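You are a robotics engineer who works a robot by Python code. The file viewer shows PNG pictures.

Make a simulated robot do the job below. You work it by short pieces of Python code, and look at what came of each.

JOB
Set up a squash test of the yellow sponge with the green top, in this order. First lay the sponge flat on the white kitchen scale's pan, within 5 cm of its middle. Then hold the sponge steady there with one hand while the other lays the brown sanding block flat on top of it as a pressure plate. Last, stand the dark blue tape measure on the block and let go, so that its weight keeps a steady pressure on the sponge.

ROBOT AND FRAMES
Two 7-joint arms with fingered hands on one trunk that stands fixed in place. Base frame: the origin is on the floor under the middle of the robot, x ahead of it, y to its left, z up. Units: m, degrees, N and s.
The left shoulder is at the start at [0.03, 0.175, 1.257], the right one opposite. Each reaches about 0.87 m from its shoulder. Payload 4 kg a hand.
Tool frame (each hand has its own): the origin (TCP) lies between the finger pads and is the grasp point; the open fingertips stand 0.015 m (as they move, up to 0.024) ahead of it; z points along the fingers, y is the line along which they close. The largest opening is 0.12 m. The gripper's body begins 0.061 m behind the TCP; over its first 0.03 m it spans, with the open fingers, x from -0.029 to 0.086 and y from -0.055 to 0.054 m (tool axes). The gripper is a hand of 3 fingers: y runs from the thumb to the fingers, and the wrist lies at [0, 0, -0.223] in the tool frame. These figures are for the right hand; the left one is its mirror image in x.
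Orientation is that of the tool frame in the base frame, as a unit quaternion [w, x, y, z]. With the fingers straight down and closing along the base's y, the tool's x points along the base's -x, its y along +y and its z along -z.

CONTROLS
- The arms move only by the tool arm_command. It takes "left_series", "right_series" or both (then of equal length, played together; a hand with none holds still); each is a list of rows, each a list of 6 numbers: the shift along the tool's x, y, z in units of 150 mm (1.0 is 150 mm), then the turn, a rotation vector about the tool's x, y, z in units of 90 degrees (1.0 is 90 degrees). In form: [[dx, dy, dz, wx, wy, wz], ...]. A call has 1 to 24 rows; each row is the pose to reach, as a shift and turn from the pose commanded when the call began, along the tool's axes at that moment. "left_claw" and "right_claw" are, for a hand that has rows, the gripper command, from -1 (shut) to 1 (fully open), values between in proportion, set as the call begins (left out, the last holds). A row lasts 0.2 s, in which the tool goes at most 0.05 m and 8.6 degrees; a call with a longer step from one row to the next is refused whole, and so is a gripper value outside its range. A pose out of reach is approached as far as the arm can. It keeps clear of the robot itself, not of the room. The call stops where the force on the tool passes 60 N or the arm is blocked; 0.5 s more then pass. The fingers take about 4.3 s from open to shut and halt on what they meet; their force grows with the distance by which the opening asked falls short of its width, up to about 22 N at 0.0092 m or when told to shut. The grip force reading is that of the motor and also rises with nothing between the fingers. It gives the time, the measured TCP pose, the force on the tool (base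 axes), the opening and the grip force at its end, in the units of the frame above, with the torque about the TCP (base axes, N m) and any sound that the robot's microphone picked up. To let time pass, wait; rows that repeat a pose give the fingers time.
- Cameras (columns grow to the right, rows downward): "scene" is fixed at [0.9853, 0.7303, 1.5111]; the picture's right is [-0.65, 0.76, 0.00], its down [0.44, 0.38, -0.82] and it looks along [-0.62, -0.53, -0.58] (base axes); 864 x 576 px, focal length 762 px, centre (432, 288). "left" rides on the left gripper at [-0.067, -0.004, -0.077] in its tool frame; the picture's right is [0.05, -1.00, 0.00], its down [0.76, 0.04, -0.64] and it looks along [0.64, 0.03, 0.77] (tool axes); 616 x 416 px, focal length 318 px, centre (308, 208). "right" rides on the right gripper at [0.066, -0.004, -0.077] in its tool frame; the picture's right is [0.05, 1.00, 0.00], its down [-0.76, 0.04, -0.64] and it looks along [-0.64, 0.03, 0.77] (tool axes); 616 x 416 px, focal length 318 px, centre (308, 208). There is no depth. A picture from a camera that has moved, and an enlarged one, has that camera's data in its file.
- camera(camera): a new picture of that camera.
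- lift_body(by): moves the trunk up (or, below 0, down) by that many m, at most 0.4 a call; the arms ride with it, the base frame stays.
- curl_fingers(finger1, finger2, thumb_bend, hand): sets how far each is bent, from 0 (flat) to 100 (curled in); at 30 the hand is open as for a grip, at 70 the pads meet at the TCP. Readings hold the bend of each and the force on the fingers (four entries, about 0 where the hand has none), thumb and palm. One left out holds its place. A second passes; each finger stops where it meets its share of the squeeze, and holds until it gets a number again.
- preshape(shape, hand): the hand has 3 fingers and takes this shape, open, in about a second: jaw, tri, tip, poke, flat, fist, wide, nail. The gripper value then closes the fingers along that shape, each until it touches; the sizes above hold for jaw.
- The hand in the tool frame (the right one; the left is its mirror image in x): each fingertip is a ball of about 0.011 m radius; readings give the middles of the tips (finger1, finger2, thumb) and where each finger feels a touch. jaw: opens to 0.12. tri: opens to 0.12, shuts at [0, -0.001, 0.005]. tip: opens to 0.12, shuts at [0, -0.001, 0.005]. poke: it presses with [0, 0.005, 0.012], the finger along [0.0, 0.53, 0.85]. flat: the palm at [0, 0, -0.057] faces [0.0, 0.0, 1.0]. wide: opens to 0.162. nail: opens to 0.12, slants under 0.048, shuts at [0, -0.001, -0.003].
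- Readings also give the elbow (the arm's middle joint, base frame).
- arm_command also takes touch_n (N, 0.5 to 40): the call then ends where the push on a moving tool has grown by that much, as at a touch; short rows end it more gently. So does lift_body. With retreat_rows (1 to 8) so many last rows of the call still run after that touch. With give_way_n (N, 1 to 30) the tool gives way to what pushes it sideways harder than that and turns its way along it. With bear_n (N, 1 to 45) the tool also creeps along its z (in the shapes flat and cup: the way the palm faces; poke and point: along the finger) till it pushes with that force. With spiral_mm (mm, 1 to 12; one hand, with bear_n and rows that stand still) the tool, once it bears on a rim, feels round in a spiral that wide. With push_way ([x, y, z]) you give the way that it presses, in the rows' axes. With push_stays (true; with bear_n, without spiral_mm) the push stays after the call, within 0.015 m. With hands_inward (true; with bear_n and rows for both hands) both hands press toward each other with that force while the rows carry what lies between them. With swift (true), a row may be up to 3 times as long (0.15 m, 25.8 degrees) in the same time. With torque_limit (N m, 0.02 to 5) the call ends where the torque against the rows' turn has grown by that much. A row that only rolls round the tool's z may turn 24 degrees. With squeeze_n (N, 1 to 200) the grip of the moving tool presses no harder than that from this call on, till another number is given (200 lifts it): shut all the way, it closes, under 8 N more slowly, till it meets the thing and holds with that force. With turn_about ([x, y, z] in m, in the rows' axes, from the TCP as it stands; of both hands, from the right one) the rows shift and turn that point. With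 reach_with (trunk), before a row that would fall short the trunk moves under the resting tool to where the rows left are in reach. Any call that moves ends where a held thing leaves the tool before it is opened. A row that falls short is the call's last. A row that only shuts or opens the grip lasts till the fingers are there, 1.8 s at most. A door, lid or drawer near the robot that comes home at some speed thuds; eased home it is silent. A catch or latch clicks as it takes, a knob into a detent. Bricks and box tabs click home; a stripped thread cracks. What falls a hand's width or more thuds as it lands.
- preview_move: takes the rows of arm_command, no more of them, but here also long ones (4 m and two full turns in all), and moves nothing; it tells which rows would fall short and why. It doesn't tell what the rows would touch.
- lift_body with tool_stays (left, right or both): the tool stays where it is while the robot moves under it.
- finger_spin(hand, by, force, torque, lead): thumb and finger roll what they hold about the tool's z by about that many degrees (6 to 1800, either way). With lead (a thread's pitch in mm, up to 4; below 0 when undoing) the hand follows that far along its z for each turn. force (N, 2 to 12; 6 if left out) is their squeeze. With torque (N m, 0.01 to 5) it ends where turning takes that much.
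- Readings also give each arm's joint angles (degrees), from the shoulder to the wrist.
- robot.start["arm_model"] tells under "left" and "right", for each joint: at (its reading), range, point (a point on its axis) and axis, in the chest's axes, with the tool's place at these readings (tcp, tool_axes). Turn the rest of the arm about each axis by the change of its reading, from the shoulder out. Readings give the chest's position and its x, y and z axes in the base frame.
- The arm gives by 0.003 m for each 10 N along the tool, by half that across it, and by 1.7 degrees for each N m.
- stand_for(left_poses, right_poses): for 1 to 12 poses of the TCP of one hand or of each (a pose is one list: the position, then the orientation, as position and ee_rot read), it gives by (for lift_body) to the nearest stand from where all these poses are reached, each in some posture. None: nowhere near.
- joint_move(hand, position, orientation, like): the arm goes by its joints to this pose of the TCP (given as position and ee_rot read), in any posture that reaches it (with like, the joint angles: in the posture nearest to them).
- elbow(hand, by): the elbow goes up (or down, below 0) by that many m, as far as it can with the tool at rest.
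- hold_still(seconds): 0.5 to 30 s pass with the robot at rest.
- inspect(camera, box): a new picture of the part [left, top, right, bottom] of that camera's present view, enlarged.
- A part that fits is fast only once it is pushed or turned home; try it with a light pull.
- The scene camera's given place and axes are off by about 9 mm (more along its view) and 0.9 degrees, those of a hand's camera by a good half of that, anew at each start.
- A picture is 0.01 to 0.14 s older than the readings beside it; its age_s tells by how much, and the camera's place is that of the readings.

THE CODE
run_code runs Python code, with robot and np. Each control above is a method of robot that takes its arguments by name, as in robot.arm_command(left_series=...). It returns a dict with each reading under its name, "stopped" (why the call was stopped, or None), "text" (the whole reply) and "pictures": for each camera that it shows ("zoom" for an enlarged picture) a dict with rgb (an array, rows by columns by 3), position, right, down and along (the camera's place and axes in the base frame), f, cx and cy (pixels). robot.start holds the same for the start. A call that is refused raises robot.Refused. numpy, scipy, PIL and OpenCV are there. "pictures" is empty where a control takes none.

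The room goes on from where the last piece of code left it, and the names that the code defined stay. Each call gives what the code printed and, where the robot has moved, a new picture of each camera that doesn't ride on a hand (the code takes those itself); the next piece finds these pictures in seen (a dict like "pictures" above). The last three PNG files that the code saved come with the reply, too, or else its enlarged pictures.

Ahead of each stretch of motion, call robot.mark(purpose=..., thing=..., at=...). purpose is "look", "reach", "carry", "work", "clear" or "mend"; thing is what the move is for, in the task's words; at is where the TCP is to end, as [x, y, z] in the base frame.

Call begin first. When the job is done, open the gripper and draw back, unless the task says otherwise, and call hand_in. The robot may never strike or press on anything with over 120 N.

Request:
begin()

```text
The code runs in /workdir/runs/start0.
clock: 0.0
left_position: [0.3344, 0.4091, 1.1734]
left_ee_rot: [0.0, 0.0, 1.0, 0.0]
left_wrist_force: [0.8, -0.2, 0.1]
left_torque: [-0.03, 0.01, -0.01]
left_opening: 0.1199
left_gripper_force: 0.1
left_shape: jaw
left_bend: [30.0, 30.0, 30.0]
left_finger forces: [0.0, 0.1, 0.0, 0.1, 0.1, 0.0]
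left_fingertips: [[-0.0146, 0.0703, 0.005], [0.0151, 0.0708, 0.0046], [-0.0002, -0.0724, 0.0032]]
left_joint angles: [16.6, 5.0, -13.9, 114.2, -20.4, 52.4, 71.0]
left_elbow: [0.089, 0.3133, 1.5567]
right_position: [0.444, 0.0572, 1.1177]
right_ee_rot: [0.0, 0.0, 1.0, 0.0]
right_wrist_force: [-0.2, 0.2, 1.1]
right_torque: [-0.03, 0.0, 0.02]
right_opening: 0.1201
right_gripper_force: 0.0
right_shape: jaw
right_bend: [30.0, 30.0, 30.0]
right_finger forces: [0.0, 0.0, 0.0, 0.0, 0.1, 0.0]
right_fingertips: [[0.0151, 0.0702, 0.0049], [-0.0146, 0.0697, 0.0057], [-0.0001, -0.0717, 0.0024]]
right_joint angles: [-27.9, 44.4, 4.0, 96.1, -25.2, 53.1, -41.3]
right_elbow: [0.2585, -0.1332, 1.4998]
trunk travel left (down, up): [-0.318, 0.222]
chest position: [-0.0004, -0.0007, 1.256]
chest axes: [[1.0, 0.0, -0.0003], [0.0, 1.0, -0.0001], [0.0003, 0.0001, 1.0]]
at 0 s; pictures: scene
```

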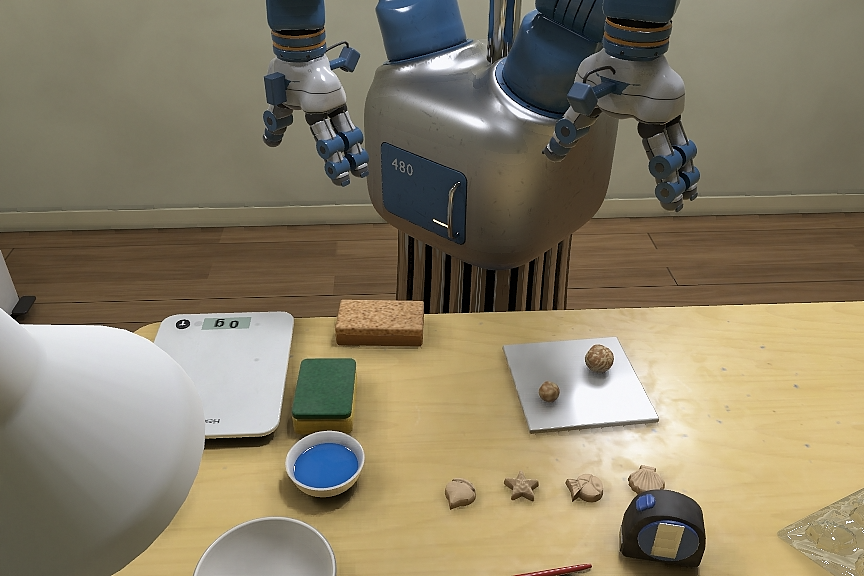

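```python
from PIL import Image
print(robot.start.keys())
print(robot.start['arm_model'])
s=robot.start['pictures']['scene']
print({k:v for k,v in s.items() if k!='rgb'})
P={}
for c in ['left','right']:
    r=robot.camera(camera=c)
    p=r['pictures'][c]; P[c]=p
    print({k:v for k,v in p.items() if k!='rgb'})
    Image.fromarray(p['rgb']).resize((1232,832),Image.LANCZOS).save(c+'.png')
r=robot.inspect(camera='scene',box=[130,270,450,510])
Image.fromarray(r['pictures']['zoom']['rgb']).save('z.png')
print({k:v for k,v in r['pictures']['zoom'].items() if k!='rgb'})
```

```text
dict_keys(['stopped', 'text', 'clock', 'left_position', 'left_ee_rot', 'left_wrist_force', 'left_torque', 'left_opening', 'left_gripper_force', 'left_shape', 'left_bend', 'left_finger forces', 'left_fingertips', 'left_joint angles', 'left_elbow', 'right_position', 'right_ee_rot', 'right_wrist_force', 'right_torque', 'right_opening', 'right_gripper_force', 'right_shape', 'right_bend', 'right_finger forces', 'right_fingertips', 'right_joint angles', 'right_elbow', 'trunk travel left (down, up)', 'chest position', 'chest axes', 'pictures', 'arm_model'])
{'left': {'at': [16.59, 4.99, -13.88, 114.15, -20.38, 52.4, 71.0], 'range': [[-129.0, 129.0], [-84.0, 118.0], [-147.0, 147.0], [2.0, 147.0], [-164.0, 164.0], [-115.0, 115.0], [-172.0, 172.0]], 'point': [[0.0296, 0.1201, -0.1501], [0.0296, 0.1749, 0.0002], [0.0379, 0.2114, 0.0928], [0.0881, 0.3124, 0.2998], [0.1772, 0.3564, 0.2665], [0.3337, 0.4103, 0.1391], [0.3337, 0.4103, 0.0691]], 'axis': [[-0.0003, 0.3428, 0.9394], [-0.2854, 0.9003, -0.3287], [-0.083, -0.3649, -0.9274], [-0.5061, 0.8171, -0.2762], [-0.7494, -0.258, 0.6098], [-0.3257, 0.9455, -0.0001], [-0.0004, 0.0, 1.0]], 'slides': [False, False, False, False, False, False, False], 'tcp': [0.3338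, 0.4103, -0.0834], 'tool_axes': [[-1.0, -0.0001, -0.0004], [-0.0001, 1.0, 0.0], [0.0004, 0.0, -1.0]]}, 'right': {'at': [-27.93, 44.35, 4.05, 96.14, -25.19, 53.13, -41.26], 'range': [[-129.0, 129.0], [-84.0, 118.0], [-147.0, 147.0], [2.0, 147.0], [-164.0, 164.0], [-115.0, 115.0], [-172.0, 172.0]], 'point': [[0.0296, -0.1202, -0.1501], [0.0296, -0.1751, 0.0002], [0.0912, -0.1689, 0.0785], [0.2565, -0.1323, 0.2425], [0.3328, -0.0686, 0.2096], [0.4431, 0.057, 0.0843], [0.4431, 0.057, 0.0143]], 'axis': [[0.0003, 0.343, -0.9394], [-0.4686, 0.8299, 0.3028], [0.6173, 0.0624, 0.7842], [-0.512, 0.7887, 0.3403], [0.5278, 0.6014, -0.5998], [-0.7517, 0.6595, -0.0003], [0.0004, 0.0, -1.0]], 'slides': [False, False, False, False, False, False, False], 'tcp': [0.4432, 0.057, -0.1383], 'tool_axes': [[-1.0, 0.0001, -0.0004], [0.0001, 1.0, 0.0], [0.0004, 0.0, -1.0]]}}
{'position': array([0.9853, 0.7303, 1.5111]), 'right': array([-0.6537,  0.7567,  0.    ]), 'down': array([ 0.4373,  0.3778, -0.8161]), 'along': array([-0.6176, -0.5336, -0.5778]), 'f': 762.0, 'cx': 432.0, 'cy': 288.0, 'age_s': 0.036}
{'position': array([0.4023, 0.4066, 1.249 ]), 'right': array([-5.380e-02, -9.985e-01,  7.000e-04]), 'down': array([-0.7642,  0.0416,  0.6437]), 'along': array([-0.6427,  0.0341, -0.7653]), 'f': 318.4, 'cx': 308.0, 'cy': 208.0, 'age_s': 0.03}
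{'position': array([0.3777, 0.0529, 1.1949]), 'right': array([-5.370e-02,  9.985e-01,  5.000e-04]), 'down': array([0.7648, 0.0408, 0.643 ]), 'along': array([ 0.642 ,  0.0349, -0.7659]), 'f': 318.4, 'cx': 308.0, 'cy': 208.0, 'age_s': 0.041}
{'position': array([0.9853, 0.7303, 1.5111]), 'right': array([-0.6537,  0.7567,  0.    ]), 'down': array([ 0.4373,  0.3778, -0.8161]), 'along': array([-0.6176, -0.5336, -0.5778]), 'f': 1828.7, 'cx': 772.8, 'cy': 43.2, 'age_s': 0.036}
at 0 s; pictures: left.png, right.png, z.png
```

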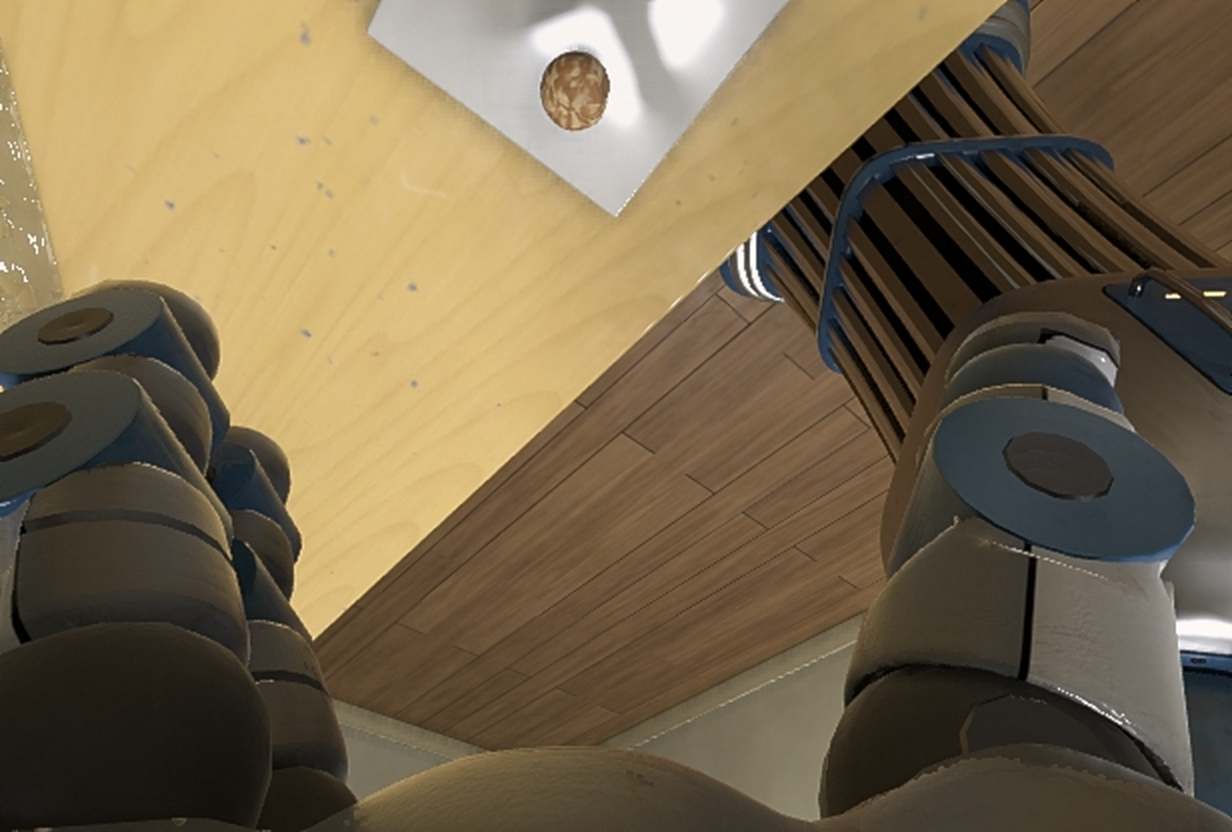

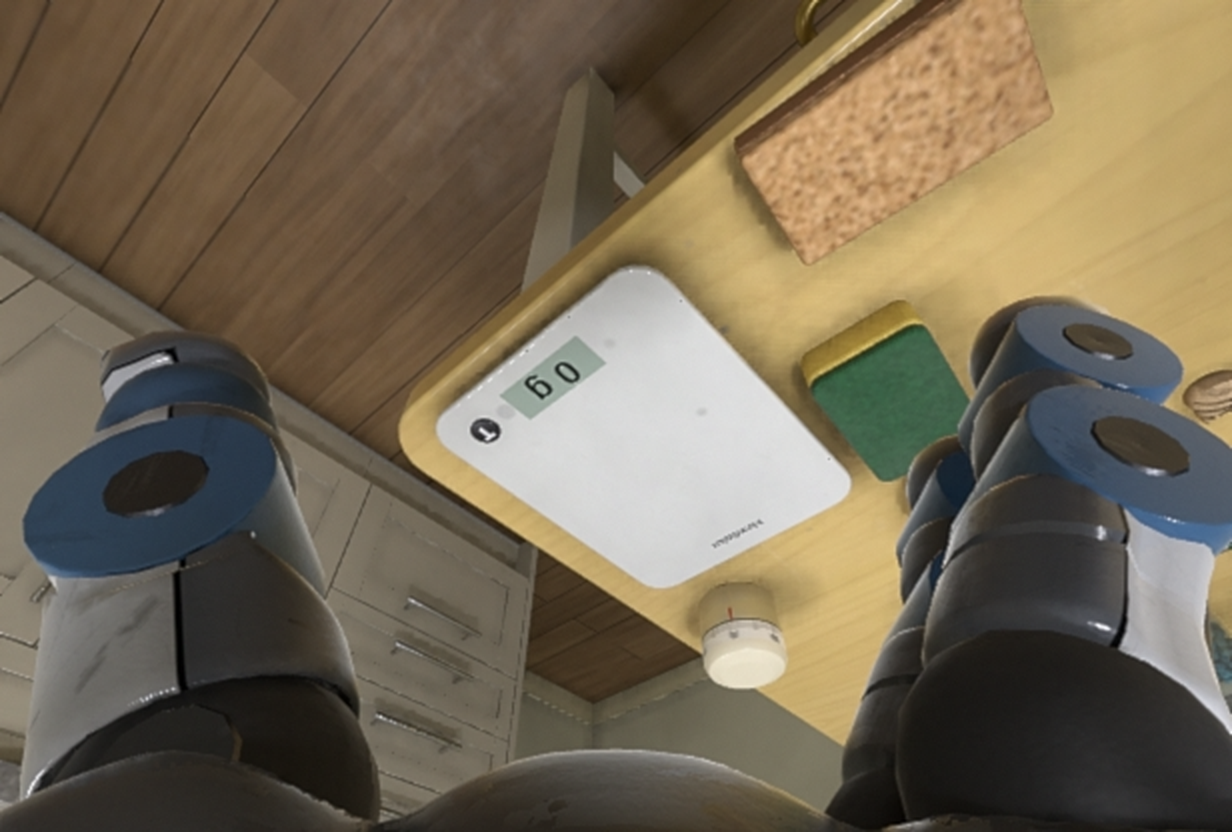

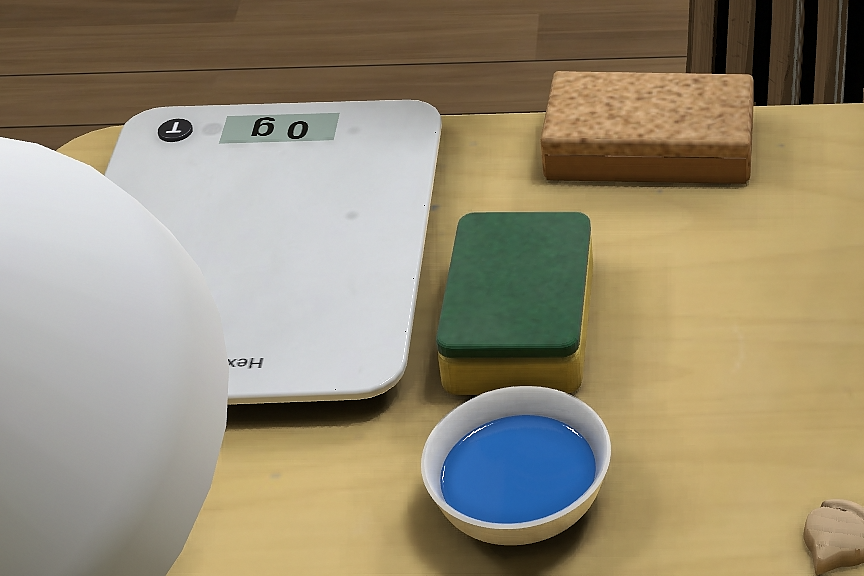

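```python
Z={}
def zoom(cam,box,name):
    r=robot.inspect(camera=cam,box=box); p=r['pictures']['zoom']; Z[name]=p
    Image.fromarray(p['rgb']).save(name+'.png'); print(name,p['rgb'].shape,p['f'],p['cx'],p['cy']); return p
Z['z0']=r['pictures']['zoom']
zoom('right',[330,0,570,160],'rb')
zoom('right',[200,110,500,310],'rs')
zoom('scene',[570,456,750,576],'st')
```

```text
rb (416, 616, 3) 817.2 -56.5 533.9
rs (416, 616, 3) 653.8 221.8 203.9
st (576, 864, 3) 3657.4 -662.4 -806.4
at 0 s; pictures: rb.png, rs.png, st.png
```

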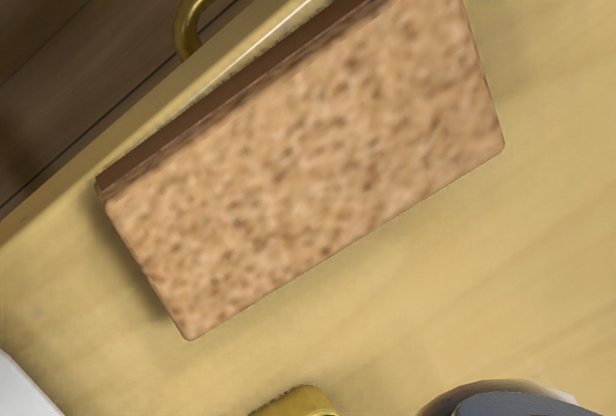

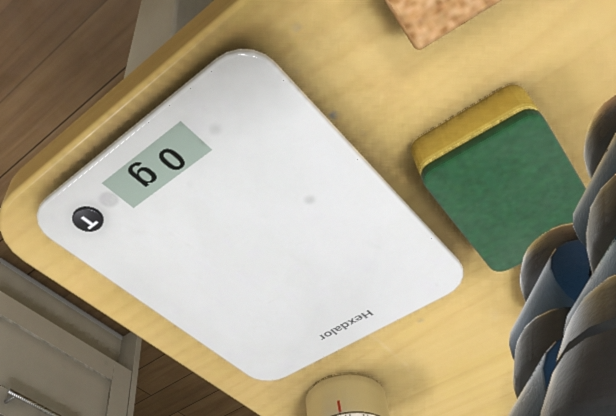

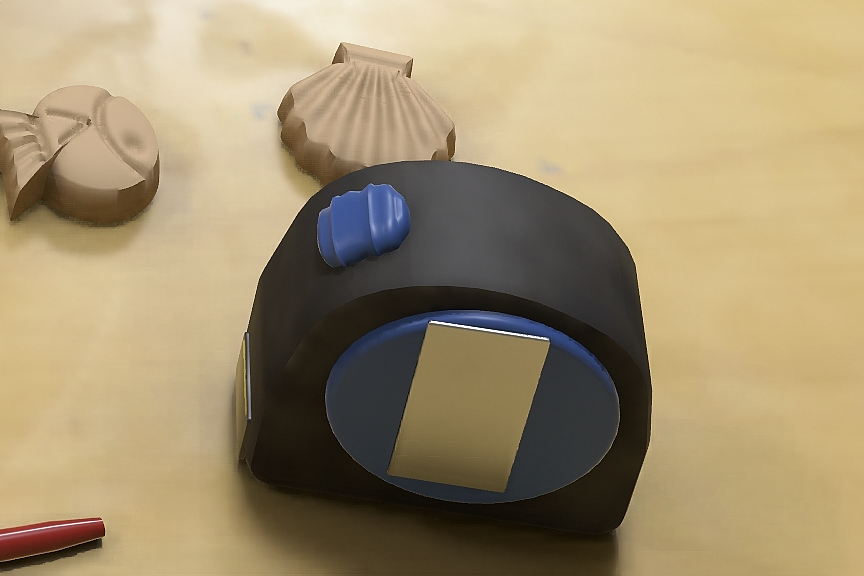

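```python
def ray(p,u,v):
    d=np.array(p['along'])+np.array(p['right'])*(u-p['cx'])/p['f']+np.array(p['down'])*(v-p['cy'])/p['f']
    return np.array(p['position']),d/np.linalg.norm(d)
def onz(p,u,v,z):
    o,d=ray(p,u,v); return o+d*(z-o[2])/d[2]
def tri(*obs):
    A=np.zeros((3,3));b=np.zeros(3);R=[]
    for p,u,v in obs:
        o,d=ray(p,u,v);M=np.eye(3)-np.outer(d,d);A+=M;b+=M@o;R.append((M,o))
    x=np.linalg.solve(A,b); return x,[round(float(np.linalg.norm(M@(x-o))),4) for M,o in R]
def proj(p,x):
    d=np.array(x)-np.array(p['position']);z=d@p['along']
    return np.array([p['cx']+p['f']*(d@p['right'])/z,p['cy']+p['f']*(d@p['down'])/z])
np.set_printoptions(precision=4,suppress=True)
S=robot.start['pictures']['scene']
z0,rb,rs,st=Z['z0'],Z['rb'],Z['rs'],Z['st']
print('T',tri((z0,175,130),(rs,88,218)))
print('disp',tri((z0,339,112),(rs,181,121)),tri((z0,335,140),(rs,211,150)),tri((z0,219,144),(rs,135,208)))
print('spot',tri((z0,351,215),(rs,310,199)))
print('block',tri((z0,541,146),(rb,189,340)),tri((z0,754,148),(rb,506,151)),tri((z0,554,70),(rb,104,207)))
print('sponge',tri((z0,460,211),(rs,420,172)),tri((z0,592,211),(rs,535,105)),tri((z0,436,348),(rs,494,276)))
print('plate',tri((S,616,337),(P['left'],309,108)),tri((S,659,419),(P['left'],184,17)),tri((S,599,358),(P['left'],287.5,45)))
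```

```text
T (array([ 0.6186, -0.0057,  0.9204]), [0.0036, 0.0036])
disp (array([0.5526, 0.0454, 0.9192]), [0.0043, 0.0043]) (array([0.569 , 0.0616, 0.9186]), [0.0051, 0.0051]) (array([0.6103, 0.0206, 0.9196]), [0.0038, 0.0038])
spot (array([0.6007, 0.1163, 0.9176]), [0.0038, 0.0038])
block (array([0.5063, 0.1524, 0.9222]), [0.0044, 0.0044]) (array([0.4372, 0.2372, 0.9212]), [0.0053, 0.0053]) (array([0.4596, 0.1127, 0.9259]), [0.0049, 0.0049])
sponge (array([0.5715, 0.1669, 0.9288]), [0.0031, 0.0031]) (array([0.5296, 0.2135, 0.9269]), [0.0047, 0.0047]) (array([0.6423, 0.2293, 0.9297]), [0.0047, 0.0047])
plate (array([0.2561, 0.4125, 0.8967]), [0.0008, 0.0008]) (array([0.3545, 0.5249, 0.8993]), [0.0029, 0.0029]) (array([0.3281, 0.4285, 0.9171]), [0.0018, 0.0018])
at 0 s; pictures: none, as the robot has not moved
```

```python
import cv2
def ortho(p,z,x0=0.2,x1=0.9,y0=-0.15,y1=0.8,res=0.001):
    xs=np.arange(x1,x0,-res);ys=np.arange(y1,y0,-res)
    X,Y=np.meshgrid(xs,ys,indexing='ij')
    d=np.stack([X,Y,np.full_like(X,z)],-1)-p['position']
    w=d@p['along'];u=p['cx']+p['f']*(d@p['right'])/w;v=p['cy']+p['f']*(d@p['down'])/w
    u[w<=0]=-10
    im=cv2.remap(p['rgb'],(u-.5).astype('f4'),(v-.5).astype('f4'),cv2.INTER_CUBIC)
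    for x in np.arange(np.ceil(x0*20)/20,x1,0.05):
        i=int(round((x1-x)/res));cv2.line(im,(0,i),(im.shape[1],i),(255,0,0),1) if abs(x*10-round(x*10))<1e-6 else None;cv2.putText(im,'%.2f'%x,(0,i),0,0.4,(255,0,0))
    for y in np.arange(np.ceil(y0*20)/20,y1,0.05):
        j=int(round((y1-y)/res));cv2.line(im,(j,0),(j,im.shape[0]),(255,0,0),1) if abs(y*10-round(y*10))<1e-6 else None;cv2.putText(im,'%.2f'%y,(j,12),0,0.4,(255,0,0))
    return im
Image.fromarray(ortho(S,0.92)).save('o1.png')
Image.fromarray(ortho(P['right'],0.92)).save('o2.png')
for n,p,z,pts in [('sponge S',z0,.928,[(460,211),(592,211),(579,348),(436,348)]),('sponge R',rs,.928,[(420,172),(535,105),(494,276)]),
 ('block S',z0,.922,[(554,70),(753,73),(753,148),(541,146)]),('block R',rb,.922,[(104,207),(506,151),(189,340)]),
 ('scale R',rs,.918,[(243,37),(474,274),(258,389),(27,215)]),('scale S',z0,.918,[(441,98),(132,107),(402,391)]),
 ('bowl S',z0,.925,[(421,460),(611,455),(516,386),(516,530)]),
 ('tape base',st,.893,[(250,482),(618,538),(240,455)]),
 ('block base',z0,.893,[(543,181),(750,184)]),('sponge base',z0,.893,[(441,394),(581,394)])]:
    q=np.array([onz(p,u,v,z) for u,v in pts]);print(n,q[:,:2].round(4).tolist(),q.mean(0),np.linalg.norm(q-np.roll(q,-1,0),axis=1))
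zoom('scene',[240,0,400,200],'sh')
```

```text
sponge S [[0.5693, 0.1689], [0.5271, 0.2177], [0.5969, 0.2804], [0.6387, 0.232]] [0.583  0.2248 0.928 ] [0.0645 0.0938 0.0639 0.0938]
sponge R [[0.5747, 0.1653], [0.5325, 0.2097], [0.6481, 0.2277]] [0.5851 0.2009 0.928 ] [0.0613 0.117  0.0964]
block S [[0.4529, 0.1124], [0.3839, 0.1965], [0.4331, 0.2397], [0.5034, 0.1557]] [0.4433 0.1761 0.922 ] [0.1088 0.0654 0.1095 0.0666]
block R [[0.4645, 0.1102], [0.4408, 0.2327], [0.5098, 0.1495]] [0.4717 0.1642 0.922 ] [0.1249 0.1081 0.06  ]
scale R [[0.5102, 0.0698], [0.6572, 0.2216], [0.7835, 0.1012], [0.6237, -0.0431]] [0.6437 0.0874 0.918 ] [0.2113 0.1745 0.2153 0.1602]
scale S [[0.5068, 0.0808], [0.6201, -0.0382], [0.6601, 0.2325]] [0.5957 0.0917 0.918 ] [0.1643 0.2737 0.2158]
bowl S [[0.6844, 0.2752], [0.6303, 0.3336], [0.6293, 0.2739], [0.6835, 0.3327]] [0.6569 0.3039 0.925 ] [0.0796 0.0597 0.08   0.0575]
tape base [[0.5377, 0.579], [0.5025, 0.6389], [0.5335, 0.5745]] [0.5245 0.5975 0.893 ] [0.0694 0.0715 0.0062]
block base [[0.4995, 0.15], [0.4298, 0.2344]] [0.4646 0.1922 0.893 ] [0.1095 0.1095]
sponge base [[0.6359, 0.2266], [0.5938, 0.2754]] [0.6148 0.251  0.893 ] [0.0644 0.0644]
sh (576, 864, 3) 2194.5 754.6 829.4
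at 0 s; pictures: o1.png, o2.png, sh.png
```

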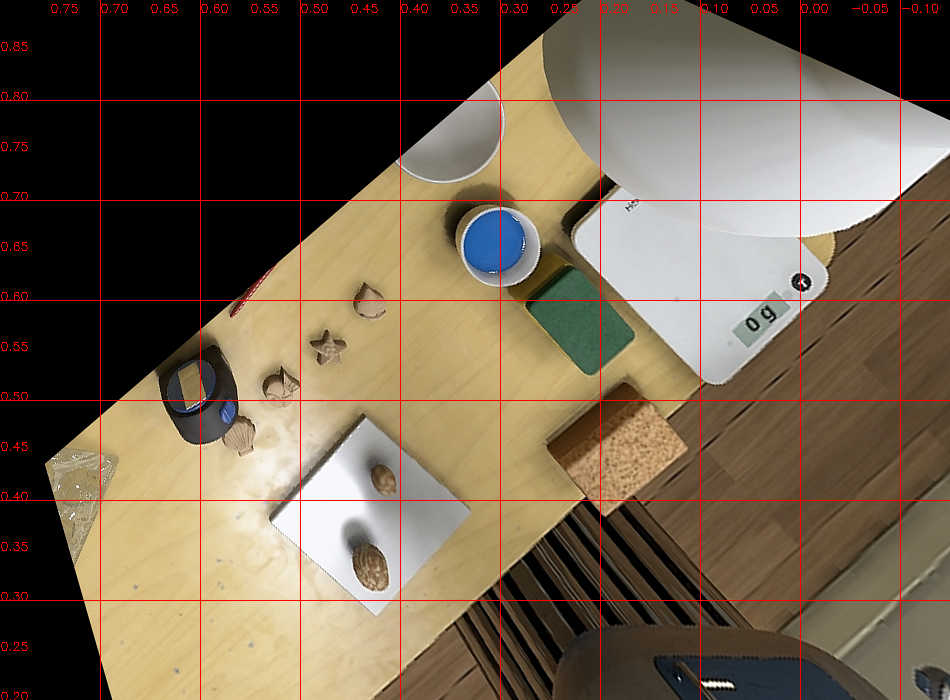

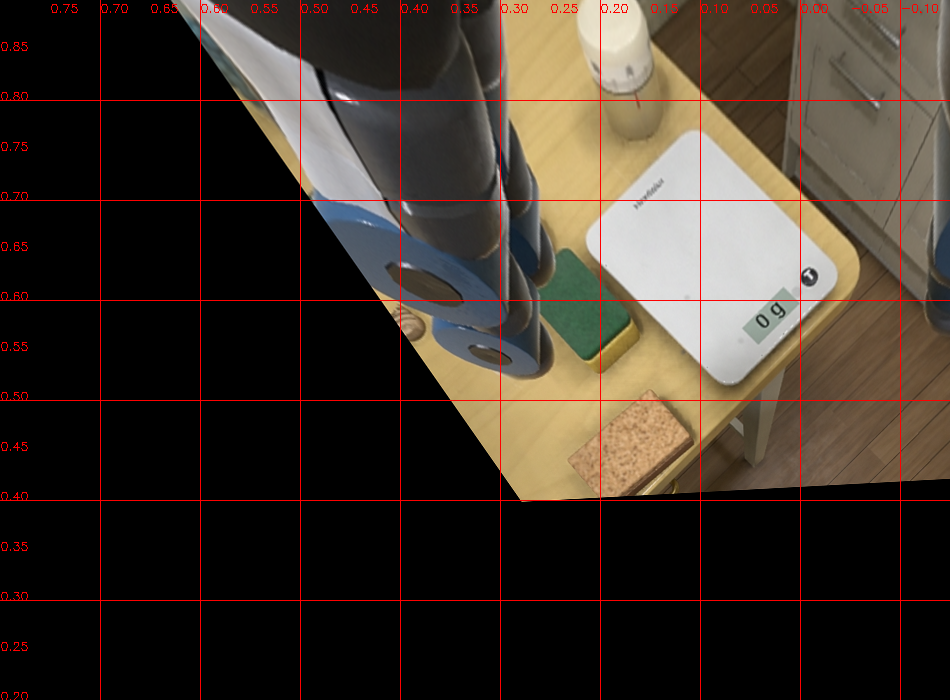

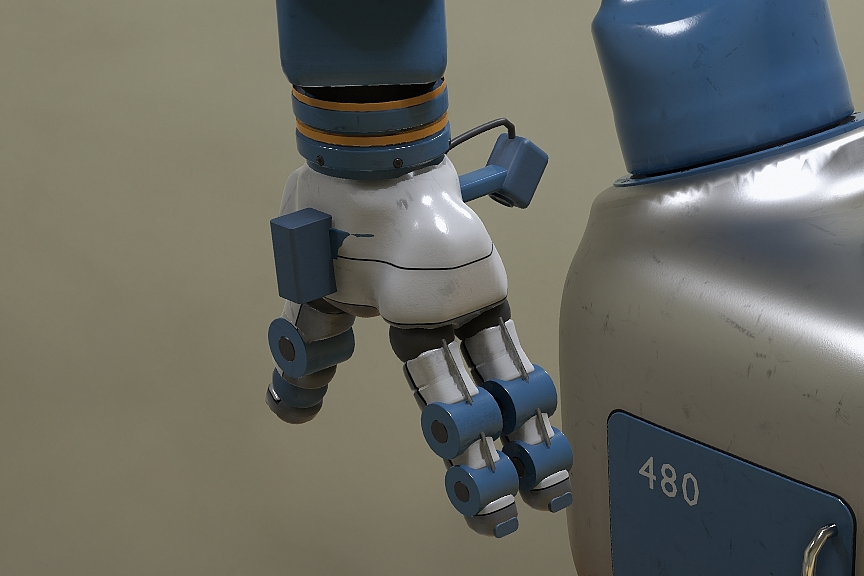

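```python
zoom('scene',[255,345,399,441],'ss')
zoom('scene',[250,405,394,501],'sb')
zoom('right',[365,135,515,255],'rs2')
```

```text
ss (576, 864, 3) 4571.8 1062.0 -342.0
sb (576, 864, 3) 4571.8 1092.0 -702.0
rs2 (416, 616, 3) 1103.8 -149.6 253.1
at 0 s; pictures: ss.png, sb.png, rs2.png
```

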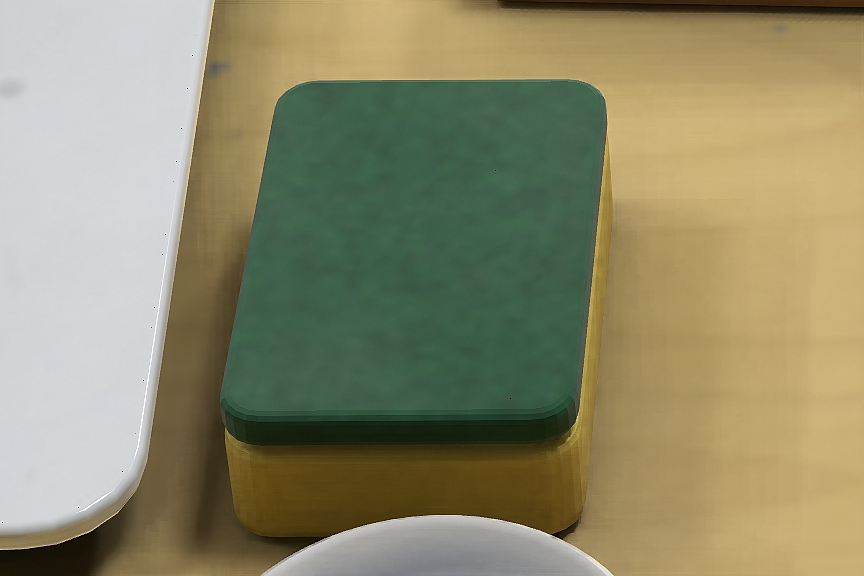

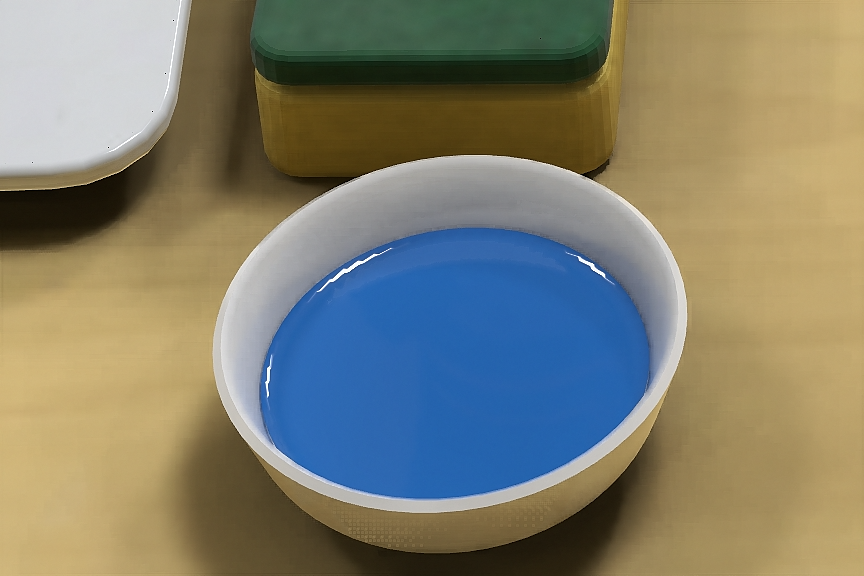

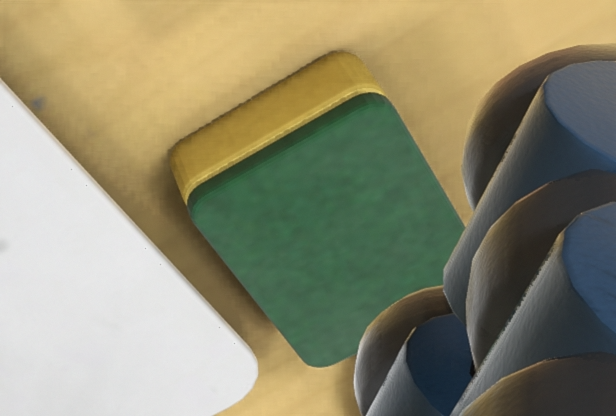

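```python
zoom('scene',[305,275,449,371],'sk')
zoom('scene',[245,95,389,191],'shr')
zoom('scene',[520,40,730,220],'shl')
```

```text
sk (576, 864, 3) 4571.8 762.0 78.0
shr (576, 864, 3) 4571.8 1122.0 1158.0
shl (576, 864, 3) 2438.3 -185.6 793.6
at 0 s; pictures: sk.png, shr.png, shl.png
```

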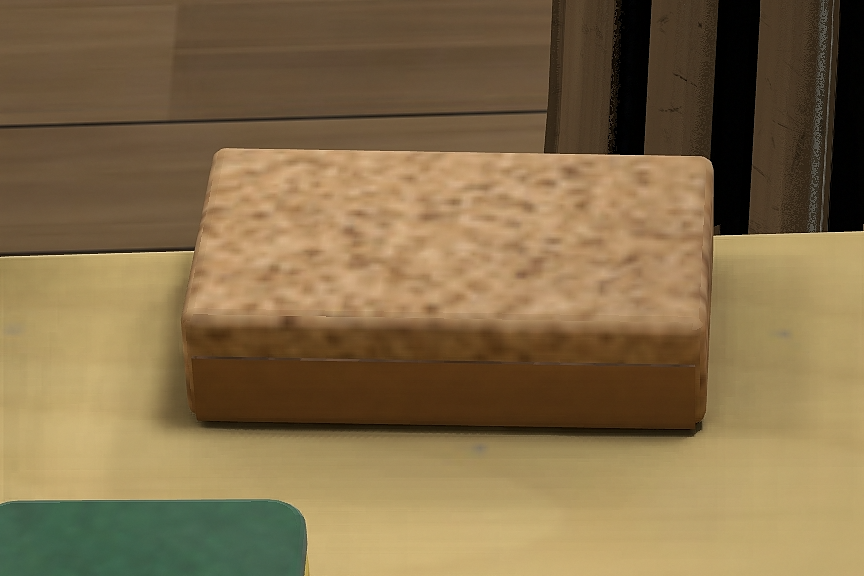

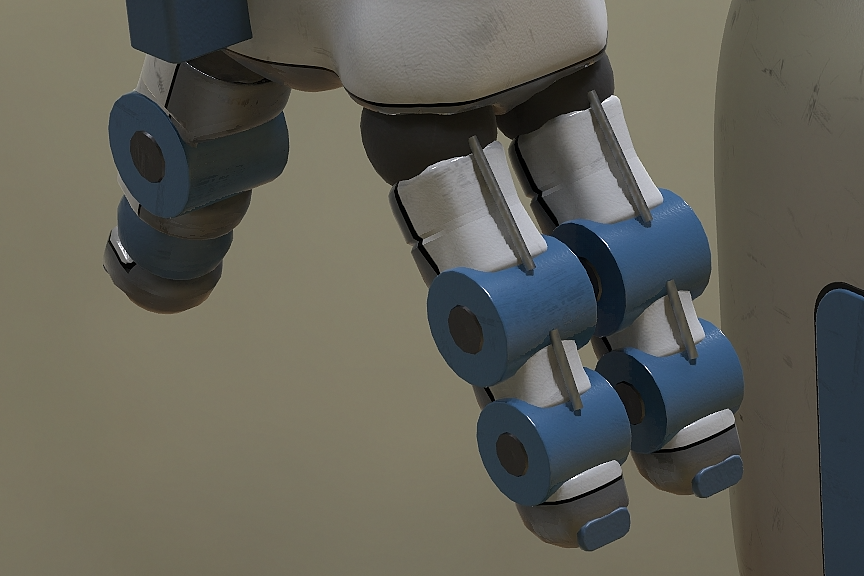

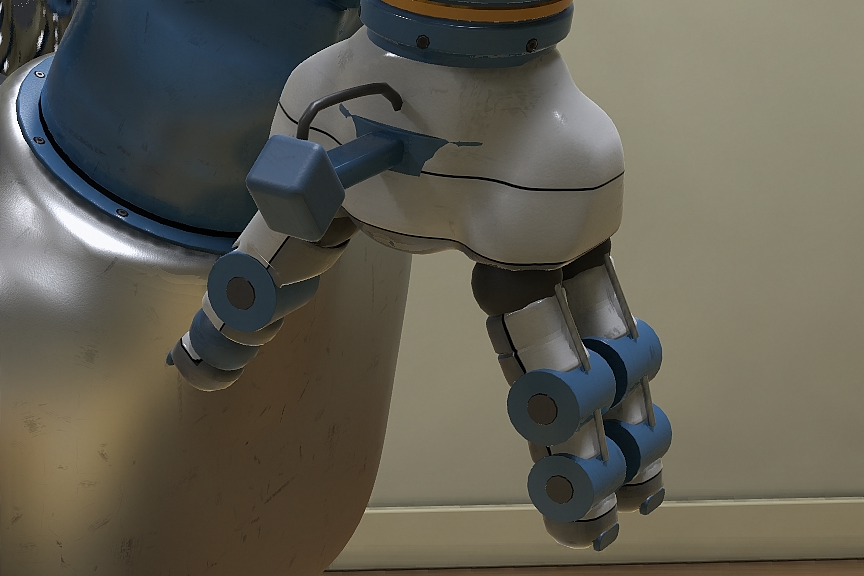

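```python
from scipy.spatial.transform import Rotation as Ro
def Rq(q): return Ro.from_quat([q[1],q[2],q[3],q[0]]).as_matrix()
def qR(R): q=Ro.from_matrix(R).as_quat(); return [q[3],q[0],q[1],q[2]]
st0=robot.start
def tips(r,h): return np.array(r[h+'_position'])+np.array(r[h+'_fingertips'])@Rq(r[h+'_ee_rot']).T
def drawball(im,p,c,rad=0.011,sc=1,col=(255,0,0)):
    o=np.array(p['position']);d=c-o;L=np.linalg.norm(d);d/=L
    a=np.cross(d,[0.3,0.5,0.1]);a/=np.linalg.norm(a);b=np.cross(d,a);t=np.tan(np.arcsin(rad/L))
    for an in np.linspace(0,6.283,60):
        u=proj(p,o+d+t*(a*np.cos(an)+b*np.sin(an)))*sc;cv2.circle(im,(int(u[0]),int(u[1])),1,col,-1)
ims=[]
for n,h in [('shr','right'),('shl','left')]:
    im=Z[n]['rgb'].copy()
    for c in tips(st0,h): drawball(im,Z[n],c); print(n,proj(Z[n],c))
    ims.append(im)
Image.fromarray(np.vstack(ims)).save('a.png')
for h in ['left','right']:
    im=cv2.resize(P[h]['rgb'],None,fx=2,fy=2,interpolation=cv2.INTER_CUBIC)
    for c in tips(st0,h): drawball(im,P[h],c,sc=2); print(h,2*proj(P[h],c))
    Image.fromarray(im).save('b'+h+'.png')
o,d=ray(Z['sh'],302,255); print(o+d*(0.0572-o[1])/d[1]-np.array(st0['right_position']))
```

```text
shr [649.7694 412.4197]
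shr [537.2138 467.5153]
shr [123.2128 229.5152]
shl [574.9258 479.5364]
shl [621.6333 443.9924]
shl [198.8198 326.2247]
left [163.8696 363.4504]
left [242.3492 496.6895]
left [1076.6971  404.1027]
right [1079.5797  347.413 ]
right [991.0388 478.5224]
right [170.0208 396.1869]
[0.0315 0.     0.0825]
at 0 s; pictures: a.png, bleft.png, bright.png
```

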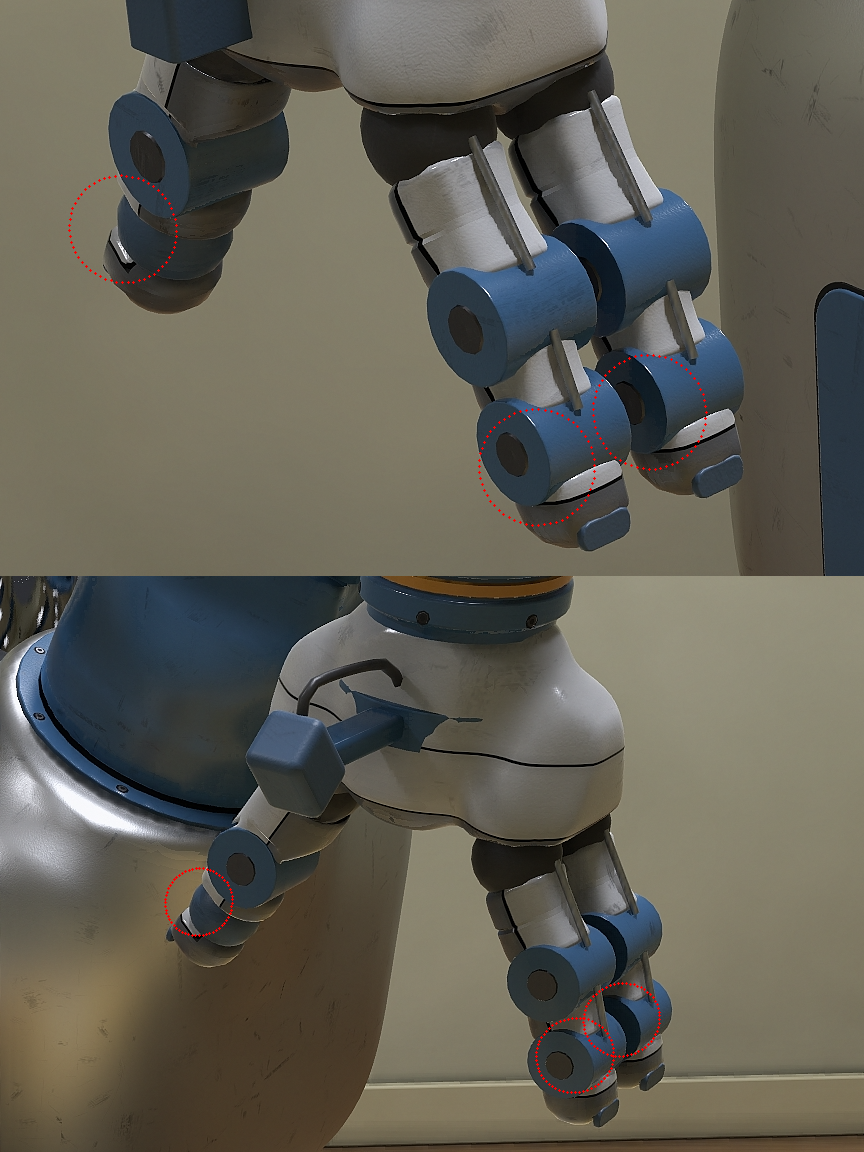

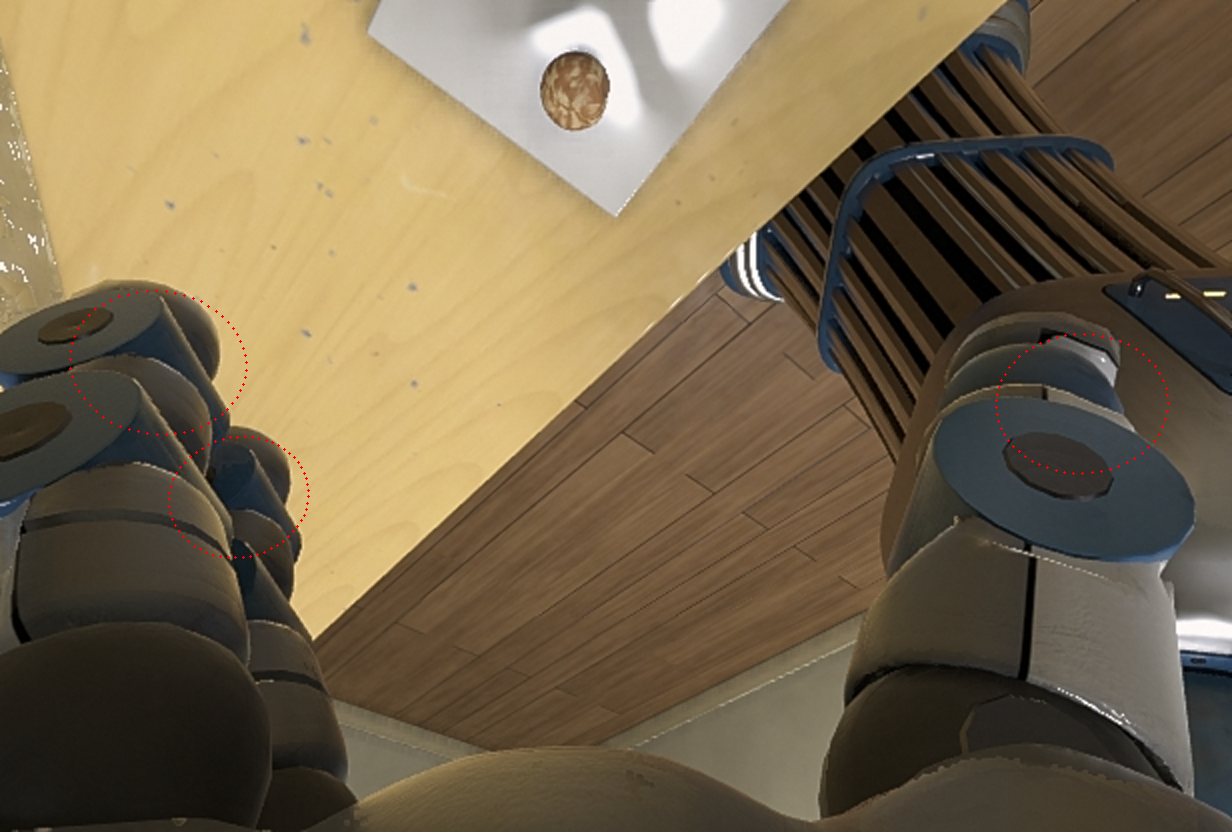

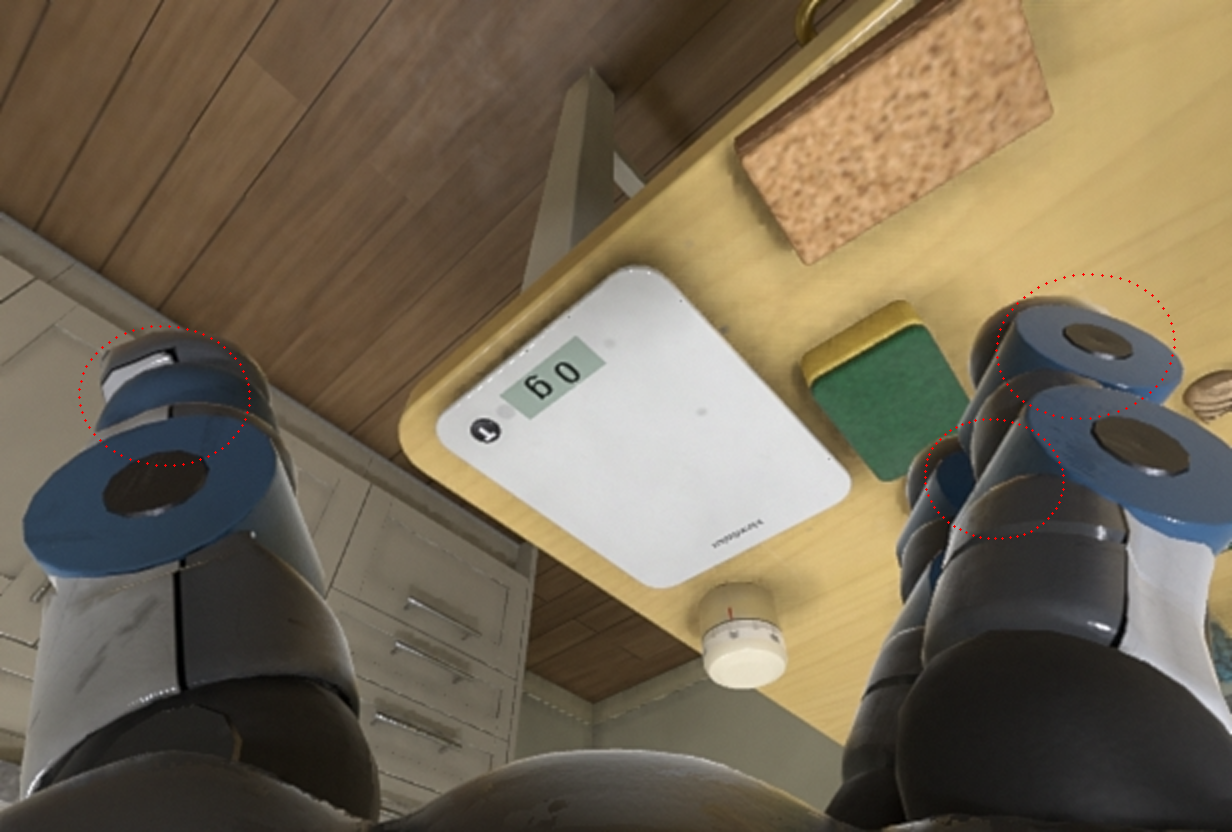

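```python
from scipy.optimize import least_squares
ss,sb,rs2,sk,shr,shl=[Z[k] for k in ['ss','sb','rs2','sk','shr','shl']]
for p in [S,z0,st,ss,sb,sk,shr,shl,Z['sh']]: p['cam']='scene'
for p in [P['right'],rb,rs,rs2]: p['cam']='right'
P['left']['cam']='left'
CAL={c:np.zeros(6) for c in ['scene','left','right']}
def cor(p,cal=None):
    c=(cal or CAL)[p['cam']];M=np.array([p['right'],p['down'],p['along']]).T
    M2=M@Ro.from_rotvec(c[3:]).as_matrix()
    q=dict(p);q['position']=np.array(p['position'])+M@c[:3];q['right'],q['down'],q['along']=M2.T;return q
tR,tL=tips(st0,'right'),tips(st0,'left')
PL,PR=P['left'],P['right']
known=[(shr,684,443,tR[0],0),(shr,570,497,tR[1],0),(shr,166,258,tR[2],1),(shl,580,513,tL[0],0),(shl,628,478,tL[1],0),(shl,208,357,tL[2],1),
 (PR,526,184,tR[0],0),(PR,485.5,248,tR[1],0),(PR,96,201.5,tR[2],1),(PL,68.5,176,tL[0],0),(PL,112,244,tL[1],0),(PL,514,191,tL[2],1)]
# name: (level, observations)
pts={'T':('pan',[(z0,175,130),(rs,88,218)]),'d1':('pan',[(z0,339,112),(rs,181,121)]),'d2':('pan',[(z0,335,140),(rs,211,150)]),'d3':('pan',[(z0,219,144),(rs,135,208)]),
 'spot':('pan',[(z0,351,215),(rs,310,199)]),'H':('pan',[(z0,256,363),(rs,368,314)]),'tspot':('tab',[(ss,219,69),(rs2,39,103)]),'ts2':('tab',[(sk,14,329),(rb,39,313)]),
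 'p1':('pl',[(S,616,337),(PL,309,108)]),'p2':('pl',[(S,659,419),(PL,184,17)]),'nut':(None,[(S,599,358),(PL,287.5,45)]),
 'l1':('tab',[(S,763,347),(PL,207,192)]),'l2':('tab',[(S,724,369),(PL,206,143.5)]),'l3':('tab',[(S,796,384),(PL,153,166.5)]),'l4':('tab',[(S,807,445),(PL,85,102.5)])}
def bundle():
    names=list(pts);lv=['pan','tab','pl']
    x0=np.concatenate([np.zeros(18),[0,.918,.897,.9]]+[tri(*pts[n][1])[0] for n in names])
    def f(x):
        cal={c:x[6*i:6*i+6] for i,c in enumerate(['scene','left','right'])};r=[]
        r+=list(cal['scene']/[.006,.006,.009,.009,.009,.009])
        for c in ['left','right']: r+=list(cal[c]/[.0035,.0035,.005,.0055,.0055,.0055])
        r.append(x[18]/.002)
        for p,u,v,X,th in known:
            q=cor(p,cal);X=X+np.array([0,x[18]*th,0]);L=np.linalg.norm(X-q['position'])
            r+=list((proj(q,X)-[u,v])/p['f']*L/0.0008)
        for i,n in enumerate(names):
            X=x[22+3*i:25+3*i]
            if pts[n][0]: r.append((X[2]-x[19+lv.index(pts[n][0])])/.0005)
            for p,u,v in pts[n][1]:
                q=cor(p,cal);L=np.linalg.norm(X-q['position']);r+=list((proj(q,X)-[u,v])/p['f']*L/0.0008)
        return np.array(r)
    s=least_squares(f,x0);x=s.x
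    for i,c in enumerate(['scene','left','right']): CAL[c]=x[6*i:6*i+6];print(c,CAL[c])
    print('cost',s.cost,'thumb,levels',x[18:22],'max',np.abs(s.fun).max())
    return {n:x[22+3*i:25+3*i] for i,n in enumerate(names)}
X=bundle();print(X)
```

```text
scene [ 0.0033 -0.0058 -0.0084  0.0006 -0.0079 -0.0126]
left [ 0.0054  0.002  -0.0025 -0.0053  0.0014  0.0064]
right [ 0.0005 -0.0024 -0.0055 -0.0001  0.0001 -0.0052]
cost 18.705581763642257 thumb,levels [0.0002 0.9189 0.9004 0.9041] max 1.7399389779887284
{'T': array([ 0.6209, -0.0095,  0.919 ]), 'd1': array([0.5527, 0.0421, 0.919 ]), 'd2': array([0.5691, 0.0587, 0.9189]), 'd3': array([0.6119, 0.0174, 0.9189]), 'spot': array([0.6004, 0.1144, 0.9187]), 'H': array([0.6938, 0.1657, 0.9188]), 'tspot': array([0.5561, 0.1229, 0.9003]), 'ts2': array([0.5077, 0.0973, 0.9004]), 'p1': array([0.2547, 0.4069, 0.9041]), 'p2': array([0.3514, 0.5197, 0.9041]), 'nut': array([0.3258, 0.423 , 0.9229]), 'l1': array([0.1414, 0.555 , 0.9002]), 'l2': array([0.2157, 0.5363, 0.9003]), 'l3': array([0.1864, 0.6133, 0.9008]), 'l4': array([0.275 , 0.6583, 0.9004])}
at 0 s; pictures: none, as the robot has not moved
```

```python
ZT=0.9003;ZP=0.9189
def dirv(a): a=np.radians(a);return np.array([np.cos(a),np.sin(a),0])
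def fitbox(x0,obs,z0_=ZT):
    def f(x):
        c=np.array([x[0],x[1],z0_]);a=dirv(x[2]);b=dirv(x[2]+90);r=[]
        for p,side,top,uv in obs:
            q=cor(p);s=1 if side[0]=='+' else -1
            pt=c+(s*a*x[3]/2 if side[1]=='a' else s*b*x[4]/2)+np.array([0,0,x[5]*top]);e=b if side[1]=='a' else a
            for u,v in uv:
                o,d=ray(q,u,v);n=np.cross(d,e);r.append((pt-o)@n/np.linalg.norm(n)*1000)
        return np.array(r)
    s=least_squares(f,x0);print(s.x,np.abs(s.fun).max());return s.x
SP=fitbox([.585,.22,41,.094,.064,.03],[(ss,'-a',1,[(330,80),(560,79)]),(ss,'-b',1,[(270,130),(225,380)]),(ss,'+a',1,[(300,416),(520,416)]),(ss,'+b',1,[(604,150),(580,390)]),(ss,'+a',0,[(270,540),(560,538)]),
 (rs2,'-a',1,[(215,190),(360,102)]),(rs2,'-a',0,[(190,132),(320,57)]),(rs2,'-b',1,[(205,232),(295,355)]),(rs2,'+b',1,[(400,120),(460,220)])])
BL=fitbox([.447,.17,130,.109,.064,.025],[(sk,'+b',1,[(250,146),(680,153)]),(sk,'-a',1,[(211,170),(185,305)]),(sk,'+a',1,[(712,180),(708,310)]),(sk,'-b',1,[(220,322),(680,328)]),(sk,'-b',0,[(220,425),(680,433)]),
 (rb,'-b',1,[(220,323),(490,163)]),(rb,'-a',1,[(115,226),(180,330)]),(rb,'+a',1,[(468,20),(502,135)]),(rb,'+b',0,[(110,168),(320,8)])])
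SC=fitbox([.645,.09,45,.21,.165,.019],[(z0,'-a',1,[(180,105),(400,99)]),(z0,'+b',1,[(438,140),(407,360)]),(z0,'+a',1,[(240,397),(350,393)]),(z0,'-b',1,[(122,130),(107,172)]),
 (rs,'+b',1,[(290,80),(450,251)]),(rs,'+a',1,[(290,374),(440,298)]),(rs,'-b',1,[(70,248),(230,367)]),(rs,'-a',1,[(70,180),(210,66)])])
rim=np.array([onz(cor(sb),u,v,.93) for u,v in [(213,355),(687,312),(470,155),(430,512),(300,205),(620,195),(620,445),(280,465)]])
for zr in [.925,.93,.935,.94]:
    rim=np.array([onz(cor(sb),u,v,zr) for u,v in [(213,355),(687,312),(470,155),(430,512),(300,205),(620,195),(620,445),(280,465)]])
    s=least_squares(lambda x:np.linalg.norm(rim[:,:2]-x[:2],axis=1)-x[2],[.66,.3,.04]).x
    d=np.r_[s[:2]-SP[:2],0];print(zr,s,d@dirv(SP[2]),d@dirv(SP[2]+90))
for sa in [-1,0,1]:
    c=np.r_[SP[:2],0]+sa*dirv(SP[2])*SP[3]/2-dirv(SP[2]+90)*SP[4]/2-np.r_[SC[:2],0]
    print('gap',c@dirv(SC[2]+90)-SC[4]/2,'along',c@dirv(SC[2]))
q=np.array([onz(cor(st),u,v,ZT) for u,v in [(250,482),(618,538),(280,487),(590,534)]]);print(q)
```

```text
[ 0.5841  0.2204 42.6292  0.0938  0.0644  0.0304] 1.1030081498769055
[  0.445    0.1701 130.6862   0.1088   0.0618   0.0272] 1.3928613104547451
[ 0.6421  0.0898 44.7533  0.2187  0.1695  0.0173] 2.146767377036319
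0.925 [0.6546 0.299  0.0402] 0.10520108138150425 0.01009005013063595
0.93 [0.6574 0.3027 0.0398] 0.10972559667468638 0.010900388469370628
0.935 [0.6602 0.3064 0.0395] 0.11425011195971153 0.011710726962321977
0.94 [0.663  0.31   0.0392] 0.11877462861205708 0.012521065553104949
gap 0.01838975673827349 along 0.0026821603976008085
gap 0.016651857408605766 along 0.049538965497217785
gap 0.01491395807893807 along 0.09639577059683477
[[0.5352 0.5793 0.9003]
 [0.4986 0.6389 0.9003]
 [0.5322 0.5843 0.9003]
 [0.5014 0.6345 0.9003]]
at 0 s; pictures: none, as the robot has not moved
```

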